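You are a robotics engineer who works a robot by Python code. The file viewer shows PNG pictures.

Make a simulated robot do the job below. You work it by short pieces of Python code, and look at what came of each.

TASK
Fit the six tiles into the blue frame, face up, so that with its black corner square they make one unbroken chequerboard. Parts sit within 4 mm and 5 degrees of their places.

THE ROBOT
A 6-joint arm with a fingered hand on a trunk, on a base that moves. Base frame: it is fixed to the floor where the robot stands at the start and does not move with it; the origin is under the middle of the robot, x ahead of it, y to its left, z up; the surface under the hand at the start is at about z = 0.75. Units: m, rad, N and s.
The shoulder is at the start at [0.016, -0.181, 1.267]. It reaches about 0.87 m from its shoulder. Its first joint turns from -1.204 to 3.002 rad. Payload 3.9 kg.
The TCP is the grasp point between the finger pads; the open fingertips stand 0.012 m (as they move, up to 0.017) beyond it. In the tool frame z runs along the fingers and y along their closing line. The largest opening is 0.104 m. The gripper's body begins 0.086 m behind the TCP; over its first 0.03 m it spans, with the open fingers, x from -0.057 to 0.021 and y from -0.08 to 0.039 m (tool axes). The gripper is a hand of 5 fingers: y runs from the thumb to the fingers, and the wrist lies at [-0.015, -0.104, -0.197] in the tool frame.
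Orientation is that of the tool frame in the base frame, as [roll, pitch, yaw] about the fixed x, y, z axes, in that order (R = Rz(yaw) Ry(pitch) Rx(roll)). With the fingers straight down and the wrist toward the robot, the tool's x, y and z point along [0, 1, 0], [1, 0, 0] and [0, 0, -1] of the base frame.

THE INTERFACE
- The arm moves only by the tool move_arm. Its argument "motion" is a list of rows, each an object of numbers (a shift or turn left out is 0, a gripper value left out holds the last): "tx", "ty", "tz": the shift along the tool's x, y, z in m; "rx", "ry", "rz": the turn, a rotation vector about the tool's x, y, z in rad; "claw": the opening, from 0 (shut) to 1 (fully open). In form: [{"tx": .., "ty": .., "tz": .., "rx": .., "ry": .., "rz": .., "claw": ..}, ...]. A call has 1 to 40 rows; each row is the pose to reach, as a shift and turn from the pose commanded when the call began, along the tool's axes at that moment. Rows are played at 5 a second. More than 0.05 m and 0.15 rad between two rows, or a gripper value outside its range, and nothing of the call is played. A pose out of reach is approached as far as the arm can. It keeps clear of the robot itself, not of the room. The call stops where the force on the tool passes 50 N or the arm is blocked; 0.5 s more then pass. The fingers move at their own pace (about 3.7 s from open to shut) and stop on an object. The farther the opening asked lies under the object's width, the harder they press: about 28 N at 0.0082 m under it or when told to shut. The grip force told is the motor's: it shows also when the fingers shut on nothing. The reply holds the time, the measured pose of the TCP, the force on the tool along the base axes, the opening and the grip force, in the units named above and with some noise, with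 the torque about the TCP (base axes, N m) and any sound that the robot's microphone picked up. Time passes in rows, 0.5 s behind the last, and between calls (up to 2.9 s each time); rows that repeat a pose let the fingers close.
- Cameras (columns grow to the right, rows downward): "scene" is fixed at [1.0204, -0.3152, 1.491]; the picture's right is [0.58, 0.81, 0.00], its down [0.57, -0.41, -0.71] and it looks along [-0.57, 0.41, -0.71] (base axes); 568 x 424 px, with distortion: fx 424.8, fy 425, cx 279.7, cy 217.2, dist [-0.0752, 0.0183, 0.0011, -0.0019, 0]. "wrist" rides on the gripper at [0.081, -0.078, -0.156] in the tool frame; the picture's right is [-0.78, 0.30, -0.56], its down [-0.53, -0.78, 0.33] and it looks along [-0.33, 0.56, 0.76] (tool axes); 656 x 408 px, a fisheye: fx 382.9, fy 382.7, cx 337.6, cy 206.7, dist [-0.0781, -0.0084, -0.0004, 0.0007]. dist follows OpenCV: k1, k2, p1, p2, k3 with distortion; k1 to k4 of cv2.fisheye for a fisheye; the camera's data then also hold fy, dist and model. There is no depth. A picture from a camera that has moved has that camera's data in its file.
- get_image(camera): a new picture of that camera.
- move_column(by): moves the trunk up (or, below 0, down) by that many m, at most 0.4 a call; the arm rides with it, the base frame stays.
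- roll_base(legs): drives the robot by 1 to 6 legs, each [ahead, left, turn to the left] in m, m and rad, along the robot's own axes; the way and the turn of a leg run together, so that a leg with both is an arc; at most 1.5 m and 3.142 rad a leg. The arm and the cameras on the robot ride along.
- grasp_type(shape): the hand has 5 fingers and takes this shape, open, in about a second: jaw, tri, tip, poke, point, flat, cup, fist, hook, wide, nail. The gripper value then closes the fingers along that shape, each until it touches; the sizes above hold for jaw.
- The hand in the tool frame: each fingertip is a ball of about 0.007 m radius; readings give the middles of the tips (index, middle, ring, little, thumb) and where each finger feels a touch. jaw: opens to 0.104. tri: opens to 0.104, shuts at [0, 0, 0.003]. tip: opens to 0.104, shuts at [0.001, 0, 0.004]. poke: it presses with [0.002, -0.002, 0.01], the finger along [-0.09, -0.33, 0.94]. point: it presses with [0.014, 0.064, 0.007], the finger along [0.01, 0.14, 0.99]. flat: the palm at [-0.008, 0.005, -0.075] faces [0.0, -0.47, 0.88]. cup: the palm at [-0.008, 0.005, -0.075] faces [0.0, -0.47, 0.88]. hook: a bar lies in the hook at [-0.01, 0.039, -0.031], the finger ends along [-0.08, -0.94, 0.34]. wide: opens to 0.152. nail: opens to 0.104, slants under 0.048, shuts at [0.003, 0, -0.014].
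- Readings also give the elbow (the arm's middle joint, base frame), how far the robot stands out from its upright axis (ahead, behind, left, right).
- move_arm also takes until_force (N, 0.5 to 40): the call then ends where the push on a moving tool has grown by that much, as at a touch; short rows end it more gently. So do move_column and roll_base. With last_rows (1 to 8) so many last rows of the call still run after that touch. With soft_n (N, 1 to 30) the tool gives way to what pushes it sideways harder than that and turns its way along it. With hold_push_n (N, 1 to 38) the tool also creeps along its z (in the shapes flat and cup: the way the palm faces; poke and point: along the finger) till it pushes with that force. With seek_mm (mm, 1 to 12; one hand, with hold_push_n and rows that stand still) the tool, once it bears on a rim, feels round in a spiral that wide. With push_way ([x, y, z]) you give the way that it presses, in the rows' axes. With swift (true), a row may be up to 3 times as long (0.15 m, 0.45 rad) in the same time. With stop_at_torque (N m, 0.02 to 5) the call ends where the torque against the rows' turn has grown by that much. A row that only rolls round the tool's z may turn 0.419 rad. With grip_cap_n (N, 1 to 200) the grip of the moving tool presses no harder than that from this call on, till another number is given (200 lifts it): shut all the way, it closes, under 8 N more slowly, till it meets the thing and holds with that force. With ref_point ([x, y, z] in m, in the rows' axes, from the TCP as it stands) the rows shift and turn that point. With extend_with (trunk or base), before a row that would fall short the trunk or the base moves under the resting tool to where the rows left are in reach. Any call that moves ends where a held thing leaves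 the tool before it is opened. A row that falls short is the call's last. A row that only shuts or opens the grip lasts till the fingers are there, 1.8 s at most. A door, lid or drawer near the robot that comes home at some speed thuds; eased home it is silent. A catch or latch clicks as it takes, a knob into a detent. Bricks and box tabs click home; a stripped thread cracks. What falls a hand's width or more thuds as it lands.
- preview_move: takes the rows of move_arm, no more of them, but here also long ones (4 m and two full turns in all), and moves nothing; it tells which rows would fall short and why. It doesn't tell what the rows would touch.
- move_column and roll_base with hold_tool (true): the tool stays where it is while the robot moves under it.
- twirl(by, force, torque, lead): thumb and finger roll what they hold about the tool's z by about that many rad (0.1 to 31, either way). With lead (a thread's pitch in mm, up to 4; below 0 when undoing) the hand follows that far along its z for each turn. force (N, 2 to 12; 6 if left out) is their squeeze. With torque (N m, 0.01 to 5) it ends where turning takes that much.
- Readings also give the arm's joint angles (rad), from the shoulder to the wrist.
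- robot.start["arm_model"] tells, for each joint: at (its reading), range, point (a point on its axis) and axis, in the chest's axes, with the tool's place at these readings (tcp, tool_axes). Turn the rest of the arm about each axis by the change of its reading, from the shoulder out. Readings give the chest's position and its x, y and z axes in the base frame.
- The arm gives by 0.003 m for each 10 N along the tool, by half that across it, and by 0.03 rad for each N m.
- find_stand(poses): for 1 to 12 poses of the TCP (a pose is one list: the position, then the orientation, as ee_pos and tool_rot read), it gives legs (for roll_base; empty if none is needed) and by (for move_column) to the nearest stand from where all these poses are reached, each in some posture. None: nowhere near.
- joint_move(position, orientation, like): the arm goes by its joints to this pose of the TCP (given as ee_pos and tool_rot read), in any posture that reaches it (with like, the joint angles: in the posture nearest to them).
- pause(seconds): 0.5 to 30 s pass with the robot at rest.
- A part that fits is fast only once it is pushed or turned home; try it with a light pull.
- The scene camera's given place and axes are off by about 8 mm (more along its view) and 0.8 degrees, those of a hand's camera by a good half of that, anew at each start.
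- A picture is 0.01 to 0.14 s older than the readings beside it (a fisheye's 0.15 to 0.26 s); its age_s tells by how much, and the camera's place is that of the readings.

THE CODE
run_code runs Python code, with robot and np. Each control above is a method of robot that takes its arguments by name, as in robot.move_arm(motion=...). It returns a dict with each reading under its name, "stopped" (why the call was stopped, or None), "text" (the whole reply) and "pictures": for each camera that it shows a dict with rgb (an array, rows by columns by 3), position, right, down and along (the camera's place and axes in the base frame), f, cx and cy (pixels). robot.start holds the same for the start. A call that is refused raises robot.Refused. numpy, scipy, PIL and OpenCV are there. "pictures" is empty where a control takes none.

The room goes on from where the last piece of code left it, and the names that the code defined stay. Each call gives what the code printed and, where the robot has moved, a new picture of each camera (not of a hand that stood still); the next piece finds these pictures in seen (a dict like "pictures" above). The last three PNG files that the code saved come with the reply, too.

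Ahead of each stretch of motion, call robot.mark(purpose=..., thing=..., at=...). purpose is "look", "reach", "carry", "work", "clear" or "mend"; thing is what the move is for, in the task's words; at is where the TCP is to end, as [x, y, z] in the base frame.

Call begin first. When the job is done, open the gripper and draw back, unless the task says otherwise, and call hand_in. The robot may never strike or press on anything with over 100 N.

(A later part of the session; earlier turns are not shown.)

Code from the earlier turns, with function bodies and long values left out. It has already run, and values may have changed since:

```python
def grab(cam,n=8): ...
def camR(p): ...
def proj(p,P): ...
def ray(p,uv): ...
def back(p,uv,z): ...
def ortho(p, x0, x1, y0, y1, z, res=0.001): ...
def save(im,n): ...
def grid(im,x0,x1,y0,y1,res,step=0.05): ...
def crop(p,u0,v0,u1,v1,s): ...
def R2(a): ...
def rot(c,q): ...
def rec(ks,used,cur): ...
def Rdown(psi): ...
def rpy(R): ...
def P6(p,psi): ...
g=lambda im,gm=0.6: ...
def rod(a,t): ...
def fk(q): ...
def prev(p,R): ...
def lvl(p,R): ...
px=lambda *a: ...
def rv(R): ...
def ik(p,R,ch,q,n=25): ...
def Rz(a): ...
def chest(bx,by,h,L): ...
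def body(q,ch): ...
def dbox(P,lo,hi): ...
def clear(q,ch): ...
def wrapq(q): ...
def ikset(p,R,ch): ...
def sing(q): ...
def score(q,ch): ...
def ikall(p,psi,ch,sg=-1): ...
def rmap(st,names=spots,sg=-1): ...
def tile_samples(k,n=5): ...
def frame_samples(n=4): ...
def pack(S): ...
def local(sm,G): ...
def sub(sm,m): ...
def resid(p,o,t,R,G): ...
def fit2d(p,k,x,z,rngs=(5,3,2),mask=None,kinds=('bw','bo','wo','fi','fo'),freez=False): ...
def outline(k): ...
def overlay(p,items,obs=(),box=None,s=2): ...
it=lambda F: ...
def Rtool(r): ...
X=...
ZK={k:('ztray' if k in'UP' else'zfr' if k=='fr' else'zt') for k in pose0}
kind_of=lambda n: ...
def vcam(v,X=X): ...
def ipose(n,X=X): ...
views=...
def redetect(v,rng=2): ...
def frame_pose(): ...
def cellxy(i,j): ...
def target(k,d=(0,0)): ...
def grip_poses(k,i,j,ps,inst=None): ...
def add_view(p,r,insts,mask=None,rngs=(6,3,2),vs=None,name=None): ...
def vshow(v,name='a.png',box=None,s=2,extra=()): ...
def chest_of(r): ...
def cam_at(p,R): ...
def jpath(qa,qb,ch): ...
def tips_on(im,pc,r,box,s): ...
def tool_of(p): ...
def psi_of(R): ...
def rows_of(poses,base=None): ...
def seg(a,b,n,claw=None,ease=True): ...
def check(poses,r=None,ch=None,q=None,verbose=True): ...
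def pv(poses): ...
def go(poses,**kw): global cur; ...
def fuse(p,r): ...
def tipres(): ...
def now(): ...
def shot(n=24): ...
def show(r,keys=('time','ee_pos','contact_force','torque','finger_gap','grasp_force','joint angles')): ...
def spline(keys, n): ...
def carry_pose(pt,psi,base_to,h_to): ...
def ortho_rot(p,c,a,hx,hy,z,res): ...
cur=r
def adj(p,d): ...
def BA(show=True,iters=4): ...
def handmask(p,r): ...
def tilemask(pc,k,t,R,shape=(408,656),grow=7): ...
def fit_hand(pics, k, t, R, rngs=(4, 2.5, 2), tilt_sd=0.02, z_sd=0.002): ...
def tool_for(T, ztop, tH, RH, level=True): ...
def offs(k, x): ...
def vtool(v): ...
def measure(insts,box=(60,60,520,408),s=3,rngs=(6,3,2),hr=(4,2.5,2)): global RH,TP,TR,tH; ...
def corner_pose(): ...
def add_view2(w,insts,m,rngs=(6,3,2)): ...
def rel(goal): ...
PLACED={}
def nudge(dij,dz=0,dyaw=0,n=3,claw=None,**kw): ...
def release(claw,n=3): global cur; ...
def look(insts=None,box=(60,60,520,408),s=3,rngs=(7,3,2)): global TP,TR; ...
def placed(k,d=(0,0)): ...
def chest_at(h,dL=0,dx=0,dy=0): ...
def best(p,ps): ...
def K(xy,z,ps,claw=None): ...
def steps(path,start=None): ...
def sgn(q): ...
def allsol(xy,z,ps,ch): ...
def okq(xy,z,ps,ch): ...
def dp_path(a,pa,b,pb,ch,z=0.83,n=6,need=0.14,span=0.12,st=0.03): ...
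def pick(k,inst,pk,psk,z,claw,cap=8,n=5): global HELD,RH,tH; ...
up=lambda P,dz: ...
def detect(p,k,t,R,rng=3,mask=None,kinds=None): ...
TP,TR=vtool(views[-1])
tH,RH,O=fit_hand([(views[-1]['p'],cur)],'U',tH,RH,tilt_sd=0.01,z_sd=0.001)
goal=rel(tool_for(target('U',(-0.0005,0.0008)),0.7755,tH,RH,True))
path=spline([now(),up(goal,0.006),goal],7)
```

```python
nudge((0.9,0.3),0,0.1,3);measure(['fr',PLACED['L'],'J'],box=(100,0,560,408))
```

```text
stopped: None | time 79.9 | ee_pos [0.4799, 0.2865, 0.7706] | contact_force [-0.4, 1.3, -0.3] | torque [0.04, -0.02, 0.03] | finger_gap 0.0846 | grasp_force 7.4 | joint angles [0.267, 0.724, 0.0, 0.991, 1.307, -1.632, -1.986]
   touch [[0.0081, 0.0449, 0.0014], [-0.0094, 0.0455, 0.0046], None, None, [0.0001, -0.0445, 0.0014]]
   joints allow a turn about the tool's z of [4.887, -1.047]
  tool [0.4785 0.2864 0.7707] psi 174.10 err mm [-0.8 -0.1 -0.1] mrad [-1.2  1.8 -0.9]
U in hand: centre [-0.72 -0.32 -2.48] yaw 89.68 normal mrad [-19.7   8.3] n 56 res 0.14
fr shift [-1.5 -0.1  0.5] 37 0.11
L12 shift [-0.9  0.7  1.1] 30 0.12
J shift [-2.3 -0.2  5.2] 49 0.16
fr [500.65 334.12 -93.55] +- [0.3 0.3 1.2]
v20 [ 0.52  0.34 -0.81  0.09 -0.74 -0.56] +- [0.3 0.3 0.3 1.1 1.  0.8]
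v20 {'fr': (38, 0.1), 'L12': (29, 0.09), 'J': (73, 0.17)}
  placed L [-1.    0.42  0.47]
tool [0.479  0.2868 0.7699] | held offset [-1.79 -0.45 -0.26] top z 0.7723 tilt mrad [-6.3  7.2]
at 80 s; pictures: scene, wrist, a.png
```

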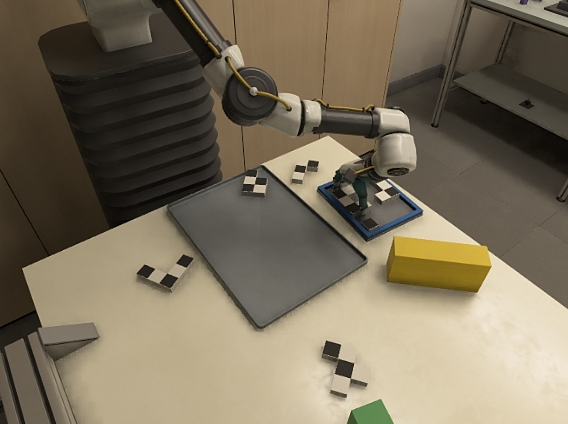

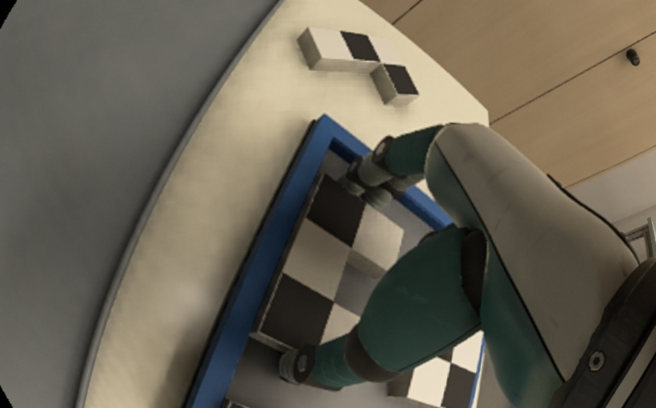

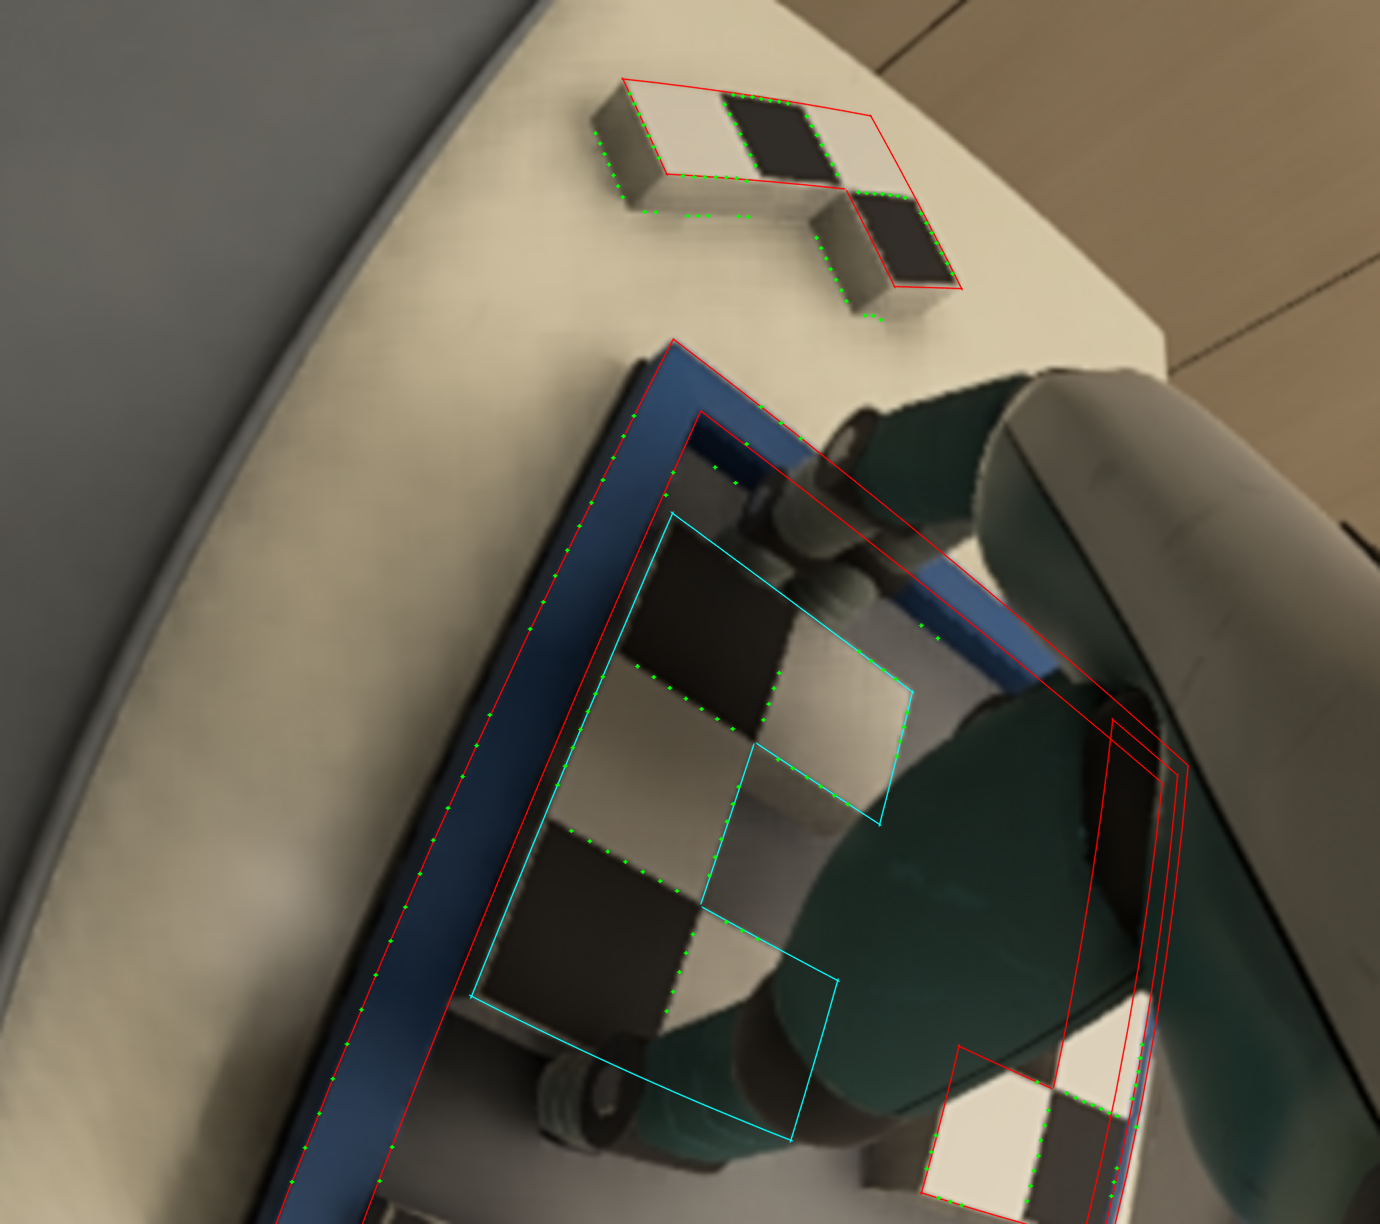

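```python
nudge((1.2,0.2),0,0.0,3);measure(['fr',PLACED['L'],'J'],box=(100,0,560,408),s=2)
```

```text
stopped: None | time 80.8 | ee_pos [0.482, 0.2856, 0.7712] | contact_force [-1.1, 1.8, 0.2] | torque [-0.02, 0.01, -0.03] | finger_gap 0.0846 | grasp_force 7.7 | joint angles [0.272, 0.726, 0.0, 0.981, 1.306, -1.632, -1.991]
   touch [[0.0088, 0.0455, 0.0023], [-0.0096, 0.0452, 0.0041], None, None, [0.0001, -0.0443, 0.0014]]
   joints allow a turn about the tool's z of [4.887, -1.047]
  tool [0.4811 0.2856 0.7701] psi 173.91 err mm [ 1.4 -1.  -0.6] mrad [-1.  -3.1 -3.4]
U in hand: centre [-0.84 -0.06 -2.69] yaw 89.57 normal mrad [-20.7   7.7] n 56 res 0.10
fr shift [ 0.9 -0.8 -1.1] 37 0.14
L12 shift [ 1.1 -0.6 -1.9] 30 0.1
J shift [ 1.  -0.5 -2.4] 49 0.12
fr [500.75 334.12 -93.61] +- [0.3 0.3 1.2]
v21 [-0.86  0.68 -0.08 -0.2   0.28  1.02] +- [0.3 0.3 0.3 1.2 1.  0.8]
v21 {'fr': (36, 0.14), 'L12': (31, 0.12), 'J': (73, 0.13)}
  placed L [-0.98  0.42  0.48]
tool [0.4803 0.2862 0.77  ] | held offset [-0.85 -0.76 -0.25] top z 0.7727 tilt mrad [-7.7  9.4]
at 81 s; pictures: scene, wrist, a.png
```

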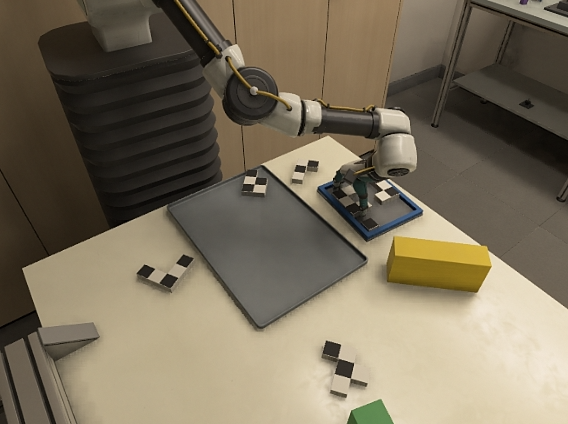

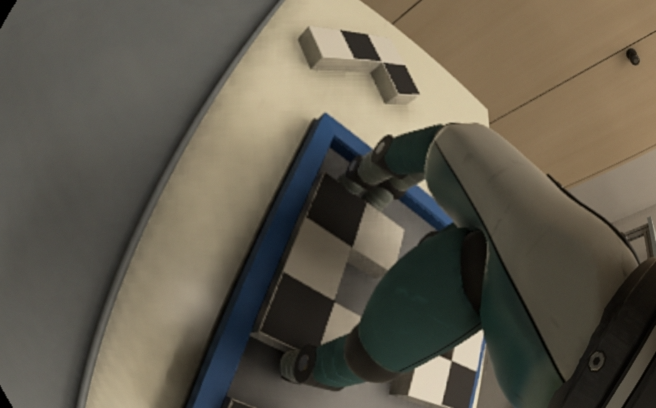

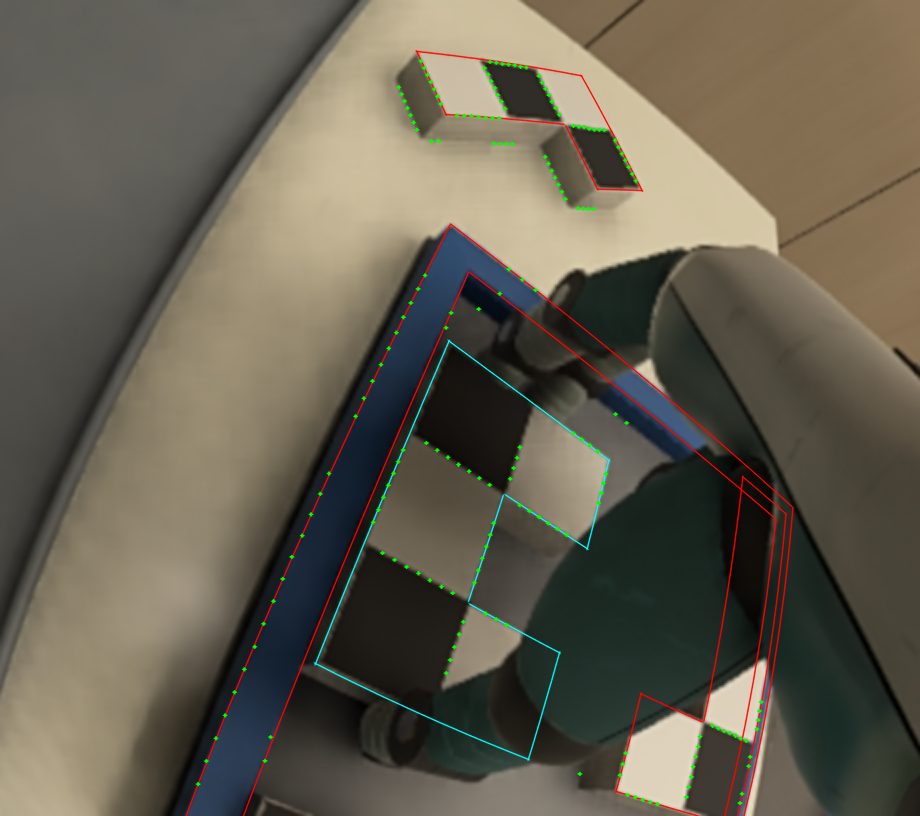

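```python
robot.mark(purpose='clear',thing='U-shaped tile',at=[0.481,0.286,0.81])
release(0.92,2);placed('U',(-0.0008,-0.0008));look(['fr',PLACED['L'],PLACED['U'],'J'],box=(100,0,560,408),s=2.5)
for o in [('F',3.5,2.15,0)]:
    a,b,c,d=grip_poses(*o)
    for dL in(-0.04,-0.06,-0.08,-0.1):
        for h in(55,60,65,70,75,80):
            ch=chest_at(h,dL);s1=okq(a,0.765,b,ch);s2=okq(a,0.85,b,ch);s3=okq(c,0.772,d,ch);s4=okq(c,0.85,d,ch)
            print(dL,h,[round(s[0],2) for s in(s1,s2,s3,s4)],None if s1[1] is None else s1[1].round(2),None if s3[1] is None else s3[1].round(2))
```

```text
stopped: None | time 82.3 | ee_pos [0.4821, 0.2854, 0.7712] | contact_force [-0.5, 0.2, 0.0] | torque [-0.02, -0.03, -0.02] | finger_gap 0.0955 | grasp_force 0.0 | joint angles [0.271, 0.726, 0.0, 0.983, 1.306, -1.632, -1.991]
   mean force [-0.19, 0.33, -0.03]
   joints allow a turn about the tool's z of [4.887, -1.047]
[[0.0085, 0.055, 0.0042], [-0.0095, 0.0553, 0.0043], [-0.024, -0.007, -0.0555], [-0.0362, -0.0074, -0.0631], [0.0001, -0.0563, 0.0027]]
fr shift [ 0.1 -0.6  0.2] 37 0.18
L12 shift [ 0.2 -0.5 -0.1] 35 0.06
U22 shift [ 0.6 -0.3 -3.5] 54 0.27
J shift [ 0.1 -0.6  1.4] 49 0.12
fr [500.74 334.1  -93.63] +- [0.3 0.3 1.2]
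v22 [-0.16  0.5  -0.04  0.1   0.26  0.03] +- [0.3 0.3 0.2 1.1 1.  0.8]
v22 {'fr': (37, 0.17), 'L12': (38, 0.1), 'U22': (54, 0.23), 'J': (69, 0.12)}
  placed L [-0.96  0.49  0.5 ]
  placed U [-0.32 -0.5  -0.21]
-0.04 55 [np.float64(0.08), np.float64(0.28), np.float64(0.11), np.float64(0.09)] [ 0.53  0.73  0.    0.61  0.89 -0.71 -0.41] [ 0.63 -0.09  0.    0.74 -0.72 -1.14  1.33]
-0.04 60 [np.float64(0.14), np.float64(0.24), np.float64(0.11), np.float64(0.11)] [ 0.3   0.84  0.    0.77  0.99 -0.68 -0.27] [ 0.55 -0.01  0.    0.87 -0.65 -1.2   1.32]
-0.04 65 [np.float64(0.15), np.float64(0.13), np.float64(0.11), np.float64(0.12)] [ 0.07  0.95  0.    0.87  1.12 -0.59 -0.15] [ 0.48  0.07  0.    0.99 -0.57 -1.26  1.33]
-0.04 70 [np.float64(0.13), -1, np.float64(0.16), np.float64(0.19)] [-0.19  1.05 -0.    0.94  1.28 -0.47 -0.04] [ 0.4   0.16  0.    1.1  -0.49 -1.32  1.35]
-0.04 75 [np.float64(0.07), -1, np.float64(0.25), np.float64(0.32)] [-0.46  1.15 -0.    0.98  1.48 -0.31  0.02] [ 0.32  0.25  0.    1.2  -0.4  -1.37  1.39]
-0.04 80 [np.float64(0.0), -1, np.float64(0.33), np.float64(0.36)] [-0.7   1.23 -0.    0.98  1.89 -0.18 -0.14] [ 0.22  0.35  0.    1.29 -0.3  -1.42  1.46]
-0.06 55 [np.float64(0.16), np.float64(0.29), np.float64(0.1), np.float64(0.09)] [ 0.44  0.77  0.    0.77  0.86 -0.77 -0.29] [ 0.62 -0.1   0.    0.83 -0.7  -1.2   1.28]
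-0.06 60 [np.float64(0.19), np.float64(0.22), np.float64(0.1), np.float64(0.12)] [ 0.22  0.88  0.    0.89  0.98 -0.71 -0.16] [ 0.55 -0.02  0.    0.96 -0.63 -1.26  1.27]
-0.06 65 [np.float64(0.18), np.float64(0.04), np.float64(0.11), np.float64(0.14)] [-0.02  1.01 -0.    0.98  1.12 -0.59 -0.03] [ 0.48  0.07  0.    1.07 -0.56 -1.32  1.29]
-0.06 70 [np.float64(0.13), -1, np.float64(0.16), np.float64(0.21)] [-0.31  1.13 -0.    1.04  1.28 -0.43  0.09] [ 0.4   0.16  0.    1.17 -0.48 -1.38  1.32]
-0.06 75 [np.float64(0.05), -1, np.float64(0.27), np.float64(0.34)] [-0.62  1.24 -0.    1.08  1.49 -0.23  0.18] [ 0.32  0.26  0.    1.26 -0.39 -1.43  1.37]
-0.06 80 [np.float64(-0.02), -1, np.float64(0.33), np.float64(0.3)] [-0.86  1.36 -0.    1.01  2.35 -0.14 -0.41] [ 0.22  0.37  0.    1.35 -0.28 -1.48  1.44]
-0.08 55 [np.float64(0.22), np.float64(0.29), np.float64(0.09), np.float64(0.1)] [ 0.38  0.8   0.    0.89  0.86 -0.81 -0.2 ] [ 0.61 -0.1   0.    0.91 -0.69 -1.26  1.23]
-0.08 60 [np.float64(0.22), np.float64(0.19), np.float64(0.1), np.float64(0.14)] [ 0.16  0.93  0.    0.99  0.98 -0.73 -0.08] [ 0.55 -0.02  0.    1.03 -0.62 -1.32  1.23]
-0.08 65 [np.float64(0.19), -1, np.float64(0.11), np.float64(0.16)] [-0.11  1.07 -0.    1.07  1.13 -0.59  0.06] [ 0.48  0.07  0.    1.13 -0.55 -1.38  1.25]
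-0.08 70 [np.float64(0.11), -1, np.float64(0.17), np.float64(0.23)] [-0.44  1.22 -0.    1.12  1.3  -0.38  0.22] [ 0.4   0.17  0.    1.23 -0.47 -1.44  1.28]
-0.08 75 [np.float64(-0.02), -1, np.float64(0.28), np.float64(0.3)] [-0.84  1.38 -0.    1.16  1.51 -0.1   0.38] [ 0.32  0.27  0.    1.32 -0.37 -1.49  1.34]
-0.08 80 [-1, -1, np.float64(0.31), np.float64(0.25)] None [ 0.22  0.38  0.    1.42 -0.27 -1.54  1.42]
-0.1 55 [np.float64(0.25), np.float64(0.28), np.float64(0.09), np.float64(0.1)] [ 0.34  0.84  0.    0.98  0.86 -0.85 -0.14] [ 0.61 -0.1   0.    0.98 -0.68 -1.31  1.19]
-0.1 60 [np.float64(0.24), np.float64(0.14), np.float64(0.1), np.float64(0.15)] [ 0.11  0.98  0.    1.07  0.99 -0.75 -0.  ] [ 0.55 -0.02  0.    1.09 -0.62 -1.37  1.19]
-0.1 65 [np.float64(0.18), -1, np.float64(0.12), np.float64(0.18)] [-0.19  1.14 -0.    1.14  1.15 -0.57  0.15] [ 0.48  0.07  0.    1.19 -0.54 -1.43  1.21]
-0.1 70 [np.float64(0.06), -1, np.float64(0.18), np.float64(0.25)] [-0.61  1.34 -0.    1.2   1.34 -0.28  0.36] [ 0.41  0.17  0.    1.29 -0.46 -1.49  1.25]
-0.1 75 [-1, -1, np.float64(0.27), np.float64(0.25)] None [ 0.32  0.28  0.    1.38 -0.36 -1.55  1.31]
-0.1 80 [-1, -1, np.float64(0.28), np.float64(0.2)] None [ 0.22  0.4   0.    1.47 -0.25 -1.6   1.4 ]
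at 82 s; pictures: scene, wrist, a.png
```

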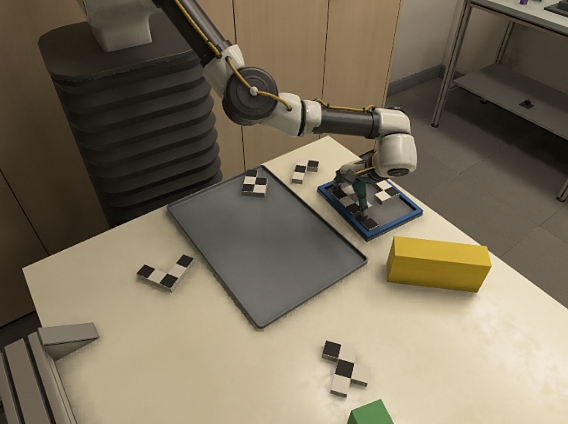

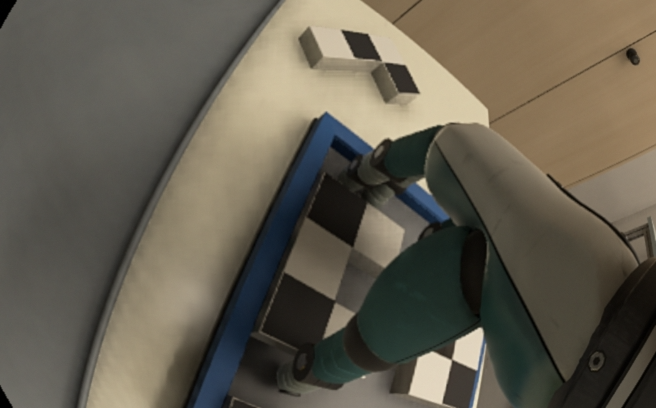

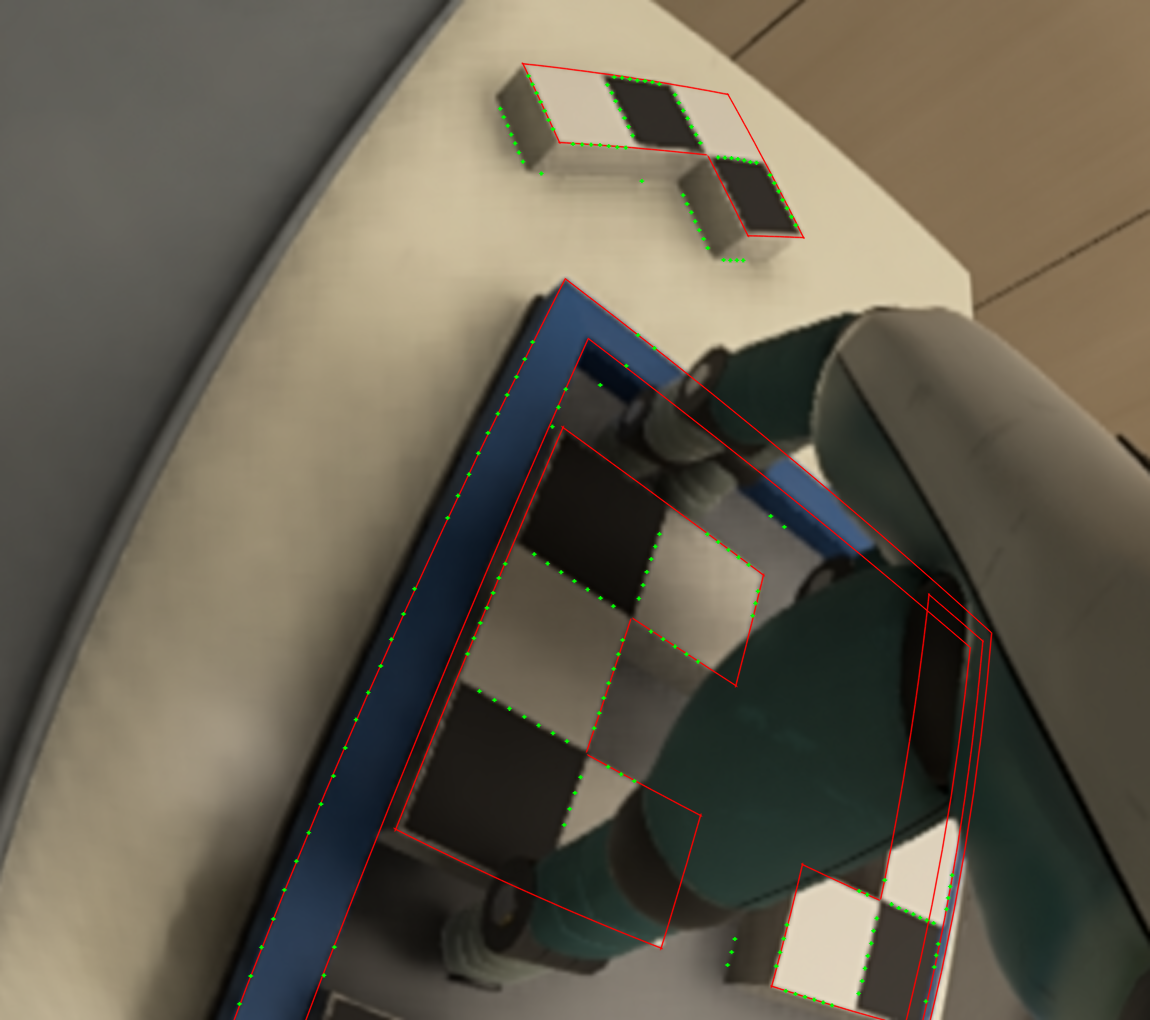

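```python
def scene_check(names,add=()):
    s=grab('scene',10);c=adj(s,X['scene'])
    for n in names:
        x,o,e=fit2d(c,kind_of(n),X[n],X[ZK[n]][0],(3,2));print('scene',n,None if x is None else ((x[:3]-X[n])*1000).round(1),len(o['uv']),round(e,2))
    if add: views.append(dict(p=s,cam='scene',obs={n:detect(c,kind_of(n),*ipose(n),2,None,('bw','bo','wo')) for n in add}))
    return c
pk,psk,plc,psp=grip_poses('J',0.15,1,90);p,R=now()
path=spline([(p,R),(p+[0,0,0.032],R),K((p[:2]+pk)/2+[0,0.012],0.82,153,0.96),K(pk,0.805,psk,0.96),K(pk,0.784,psk,0.96)],18)
print(steps(path));q,m=check(path+[K(pk,0.765,psk)]);pv(path+[K(pk,0.765,psk)])
robot.mark(purpose='reach',thing='short L tile',at=[float(pk[0]),float(pk[1]),0.766])
if m[0] and m[4]>0.04:
    go(path);scene_check(['J','P','F','V'])
    v=look(['J'],box=(0,0,656,408),s=2.2)
    pk,psk,plc,psp=grip_poses('J',0.15,1,90);print(pk,psk,TP,psi_of(TR))
```

```text
(np.float64(0.019), 0.07910631420520535)
model ok/table/self/limit/sing/-step [ 1.     0.103  0.109  0.356  0.067 -0.13 ] end q [-0.37  0.61  0.    1.88  1.02 -0.96 -0.82]
every row is in reach
stopped: None | time 87.1 | ee_pos [0.3108, 0.2676, 0.7849] | contact_force [0.5, 0.2, 0.2] | torque [-0.01, -0.05, -0.01] | finger_gap 0.0975 | grasp_force 0.0 | joint angles [-0.4, 0.67, 0.0, 1.95, 1.037, -0.96, -0.756]
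   joints allow a turn about the tool's z of [1.571, -1.222]
  tool [0.3104 0.2693 0.7845] psi 132.13 err mm [0.7 0.7 0.5] mrad [0.6 1.5 7.7]
scene J [ -0.4   0.3 -12.4] 37 0.12
scene P [ 0.3  0.2 -2.6] 78 0.15
scene F [-0.1  0.1  1.1] 60 0.08
scene V [0.  0.1 1.2] 78 0.07
J shift [ 0.3  1.4 -5.7] 58 0.24
fr [500.75 334.12 -93.8 ] +- [0.3 0.3 1.2]
v23 [-0.08 -0.56 -0.98 -0.41 -0.3   0.77] +- [0.3 0.3 0.4 1.5 1.5 1.4]
v23 {'J': (62, 0.09)}
  placed L [-0.95  0.5   0.5 ]
  placed U [-0.33 -0.5  -0.23]
[0.30974457 0.26874788] 131.56982368293404 [0.31032693 0.26878274 0.78352846] 132.17704012014553
at 87 s; pictures: scene, wrist, a.png
```

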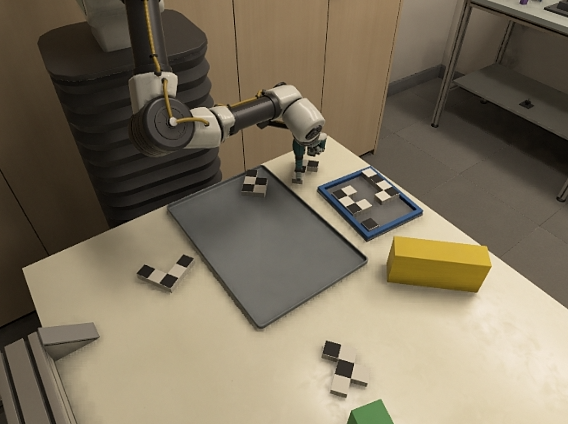

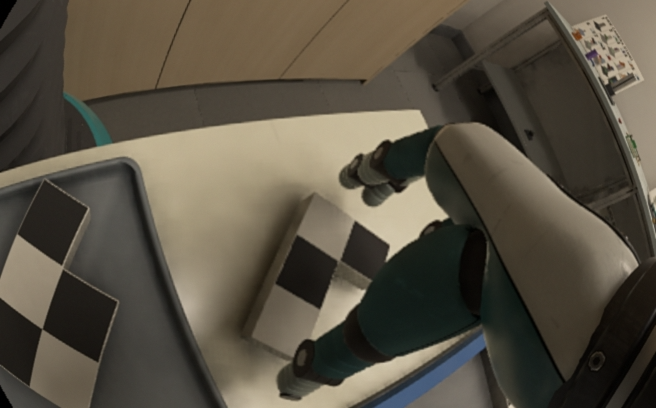

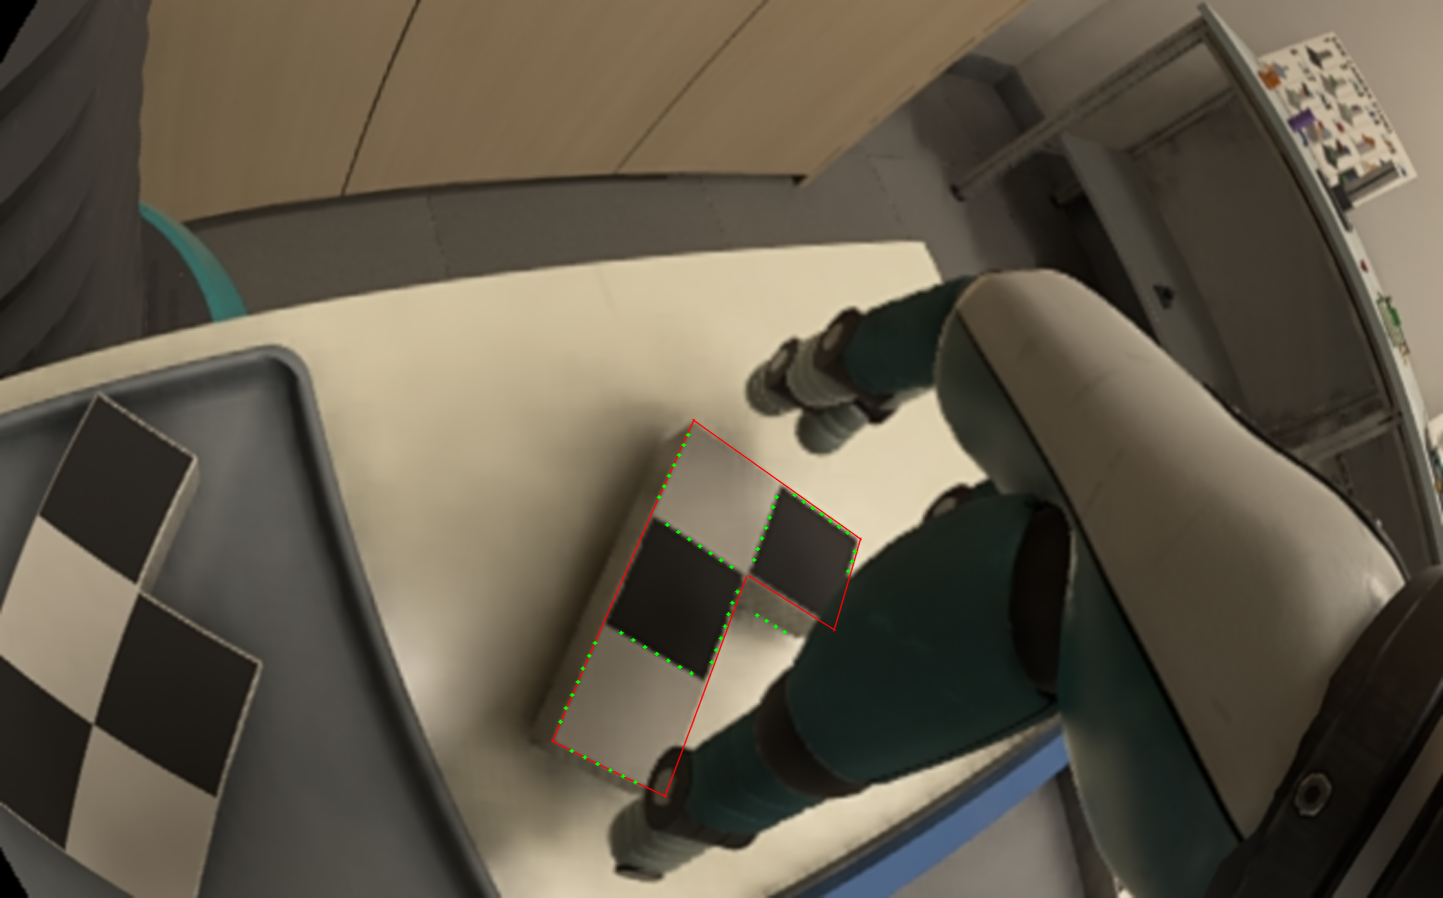

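```python
pick('J','J',pk,psk,0.7657,0.96,cap=7)
```

```text
stopped: None | time 90.0 | ee_pos [0.3107, 0.2689, 0.7658] | contact_force [0.9, -0.5, -0.7] | torque [-0.03, -0.01, -0.05] | finger_gap 0.0898 | grasp_force 7.2 | joint angles [-0.379, 0.616, 0.0, 1.894, 1.019, -0.956, -0.799]
   mean force [0.12, 0.05, -0.21]
   touch [[0.0075, 0.0441, 0.0039], [-0.0097, 0.0439, 0.0042], None, None, [0.0005, -0.046, 0.0013]]
   joints allow a turn about the tool's z of [1.571, -1.396]
  tool [0.3101 0.27   0.7651] psi 131.09 err mm [ 0.2  0.7 -1.6] mrad [ 0.2  3.1 -7.6]
[[0.0077, 0.0491, 0.0041], [-0.0088, 0.0492, 0.0035], [-0.0253, -0.0066, -0.0624], [-0.036, -0.0066, -0.0679], [0.0005, -0.0515, 0.0037]]
J in hand: centre [-1.11  6.03 -0.67] yaw -90.82 normal mrad [ 2.5 -3.4] n 45 res 0.10
at 90 s; pictures: scene, wrist, a.png
```

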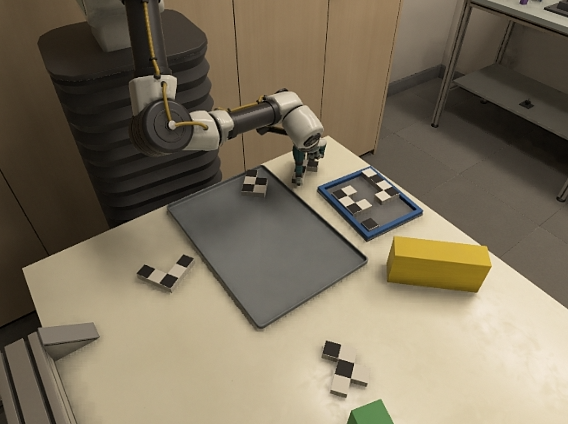

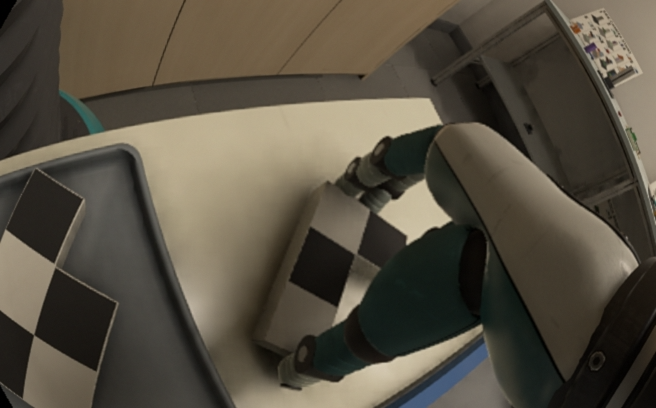

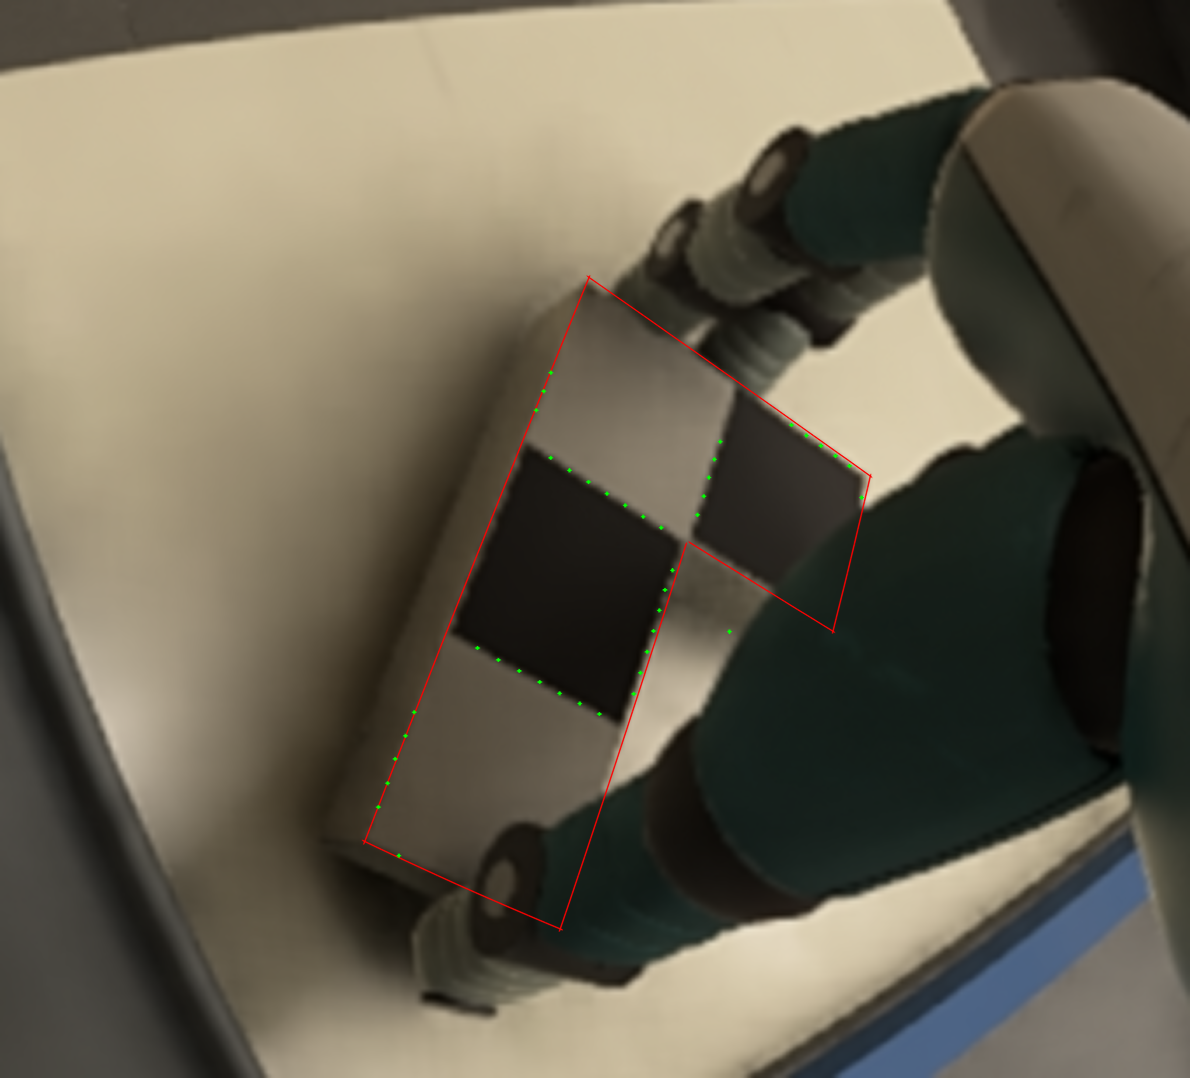

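```python
goal=tool_for(target('J',(-0.0015,0.002)),0.7935,tH,RH,False);p,R=now()
path=spline([(p,R),(p+[0,0,0.03],R),K((p[:2]+goal[0][:2])/2+[0,0.01],0.815,108),up(goal,0.012),goal],17);print(steps(path));q,m=check(path);pv(path)
robot.mark(purpose='carry',thing='short L tile',at=[float(goal[0][0]),float(goal[0][1]),0.779])
if m[0] and m[4]>0.04: go(path);measure(['fr']+list(PLACED.values()),box=(160,0,620,408))
```

```text
(np.float64(0.015), 0.09216867131876191)
model ok/table/self/limit/sing/-step [ 1.     0.117  0.113  0.528  0.098 -0.108] end q [-0.34  0.68  0.    1.77  0.53 -0.75  0.2 ]
every row is in reach
stopped: None | time 94.0 | ee_pos [0.4283, 0.3141, 0.7955] | contact_force [1.5, 0.2, -1.4] | torque [-0.03, 0.02, 0.0] | finger_gap 0.0869 | grasp_force 6.9 | joint angles [-0.358, 0.691, 0.0, 1.796, 0.508, -0.749, 0.225]
   touch [[0.0082, 0.0431, 0.004], [-0.0091, 0.0426, 0.0037], None, None, [-0.0003, -0.0461, -0.0006]]
   joints allow a turn about the tool's z of [2.443, -2.094]
  tool [0.4282 0.3148 0.7949] psi 83.89 err mm [-0.2  0.5  2.1] mrad [ 0.5 -2.2  1.4]
J in hand: centre [-2.02  6.02 -0.48] yaw -90.84 normal mrad [-29.1  -1.1] n 35 res 0.11
fr shift [-0.4  0.8  0.8] 54 0.31
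L12 shift [ 0.1  0.7 -2.9] 22 0.05
U22 shift [1.  0.3 8.4] 23 0.13
fr [500.65 334.18 -93.81] +- [0.3 0.3 1.1]
v24 [ 0.49 -0.25 -0.78  0.69 -0.11 -0.1 ] +- [0.3 0.3 0.3 1.3 1.2 1.1]
v24 {'fr': (55, 0.17), 'L12': (25, 0.1), 'U22': (23, 0.22)}
  placed L [-0.79  0.28  0.47]
  placed U [ 0.02 -0.54 -0.06]
tool [0.4287 0.3146 0.7941] | held offset [-0.18  2.23  0.1 ] top z 0.7946 tilt mrad [26.5 -5.4]
at 94 s; pictures: scene, wrist, a.png
```

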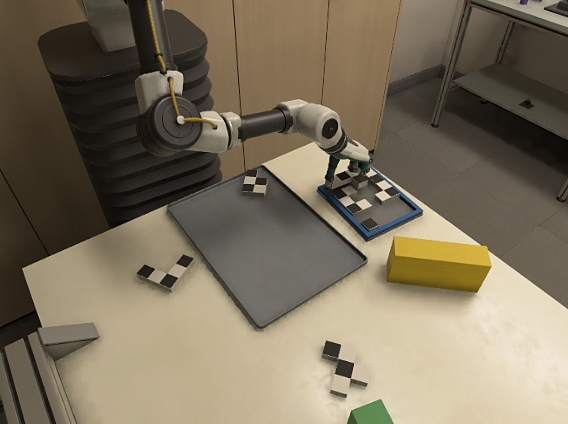

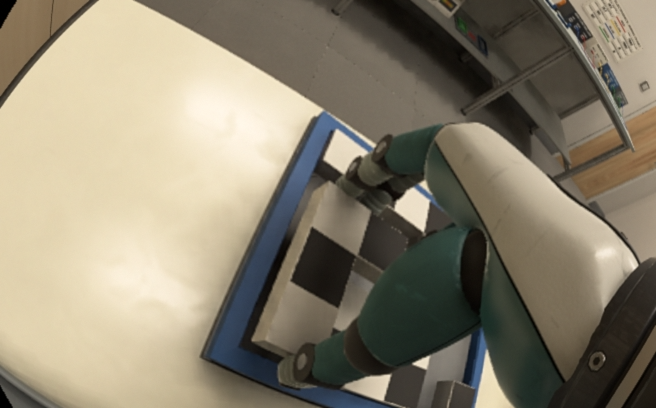

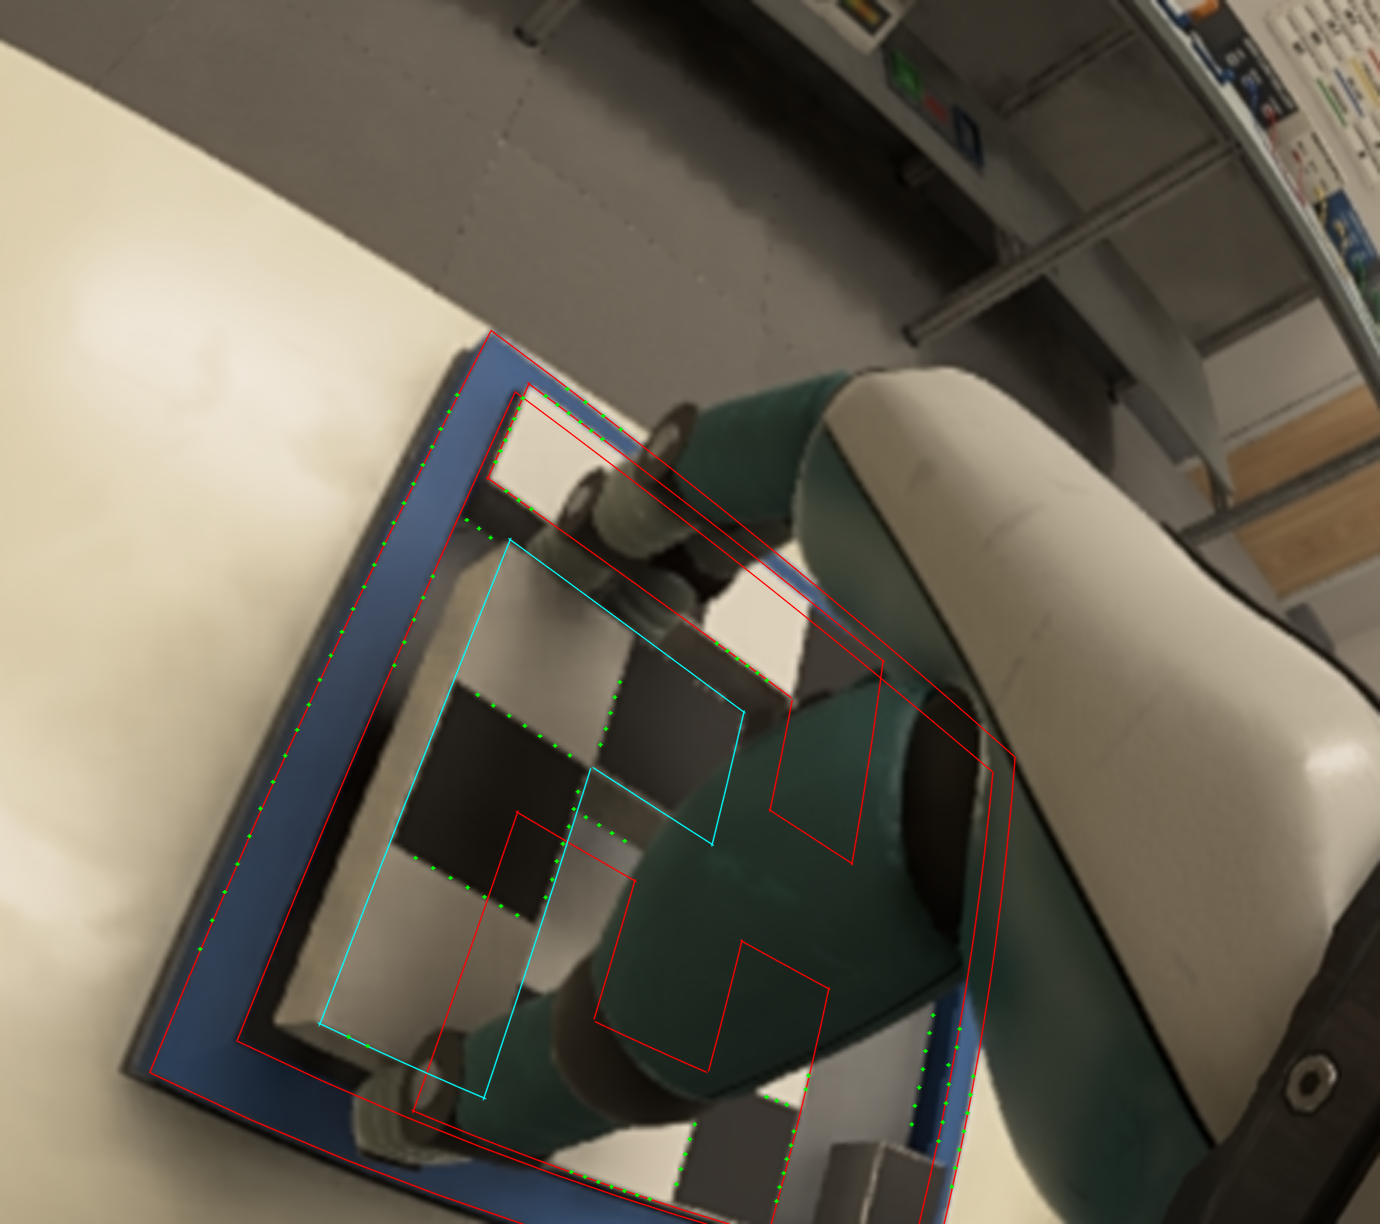

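```python
goal=rel(tool_for(target('J',(-0.0012,0.0010)),0.7845,tH,RH,True))
path=spline([now(),up(goal,0.005),goal],7);go(path,until_force=3);measure(['fr']+list(PLACED.values()),box=(180,90,520,408),s=3.6)
```

```text
stopped: None | time 95.6 | ee_pos [0.4268, 0.3131, 0.7842] | contact_force [0.2, 0.2, 0.6] | torque [0.01, -0.01, -0.02] | finger_gap 0.0869 | grasp_force 7.0 | joint angles [-0.34, 0.642, 0.0, 1.772, 0.461, -0.759, 0.195]
   touch [[0.0078, 0.0431, 0.0045], [-0.0084, 0.0431, 0.0034], None, None, [-0.0007, -0.0461, -0.0019]]
   joints allow a turn about the tool's z of [2.618, -2.269]
  tool [0.4259 0.3133 0.7841] psi 83.91 err mm [-1.2 -0.4 -0.6] mrad [-2.4  1.4  2.2]
J in hand: centre [ 2.29  2.25 -7.41] yaw -88.51 normal mrad [39.8 75.7] n 47 res 0.12
fr shift [ -9.2 -70.9  -1.4] 36 0.13
L12 shift [-2.3 -2.3  2.1] 19 0.08
U22 shift [-3.  -1.1 -0.7] 26 0.11
fr [500.53 334.22 -93.51] +- [0.3 0.3 1.1]
v25 [ 1.52  0.89  1.36  0.97  0.19 -0.15] +- [0.3 0.3 0.3 1.3 1.4 1.1]
v25 {'fr': (28, 0.16), 'L12': (26, 0.15), 'U22': (16, 0.09)}
  placed L [-0.74  0.25  0.47]
  placed U [ 0.07 -0.55 -0.08]
tool [0.4274 0.3142 0.7855] | held offset [-5.85 -2.07 -2.35] top z 0.7928 tilt mrad [-58.5  85.8]
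at 96 s; pictures: scene, wrist, a.png
```

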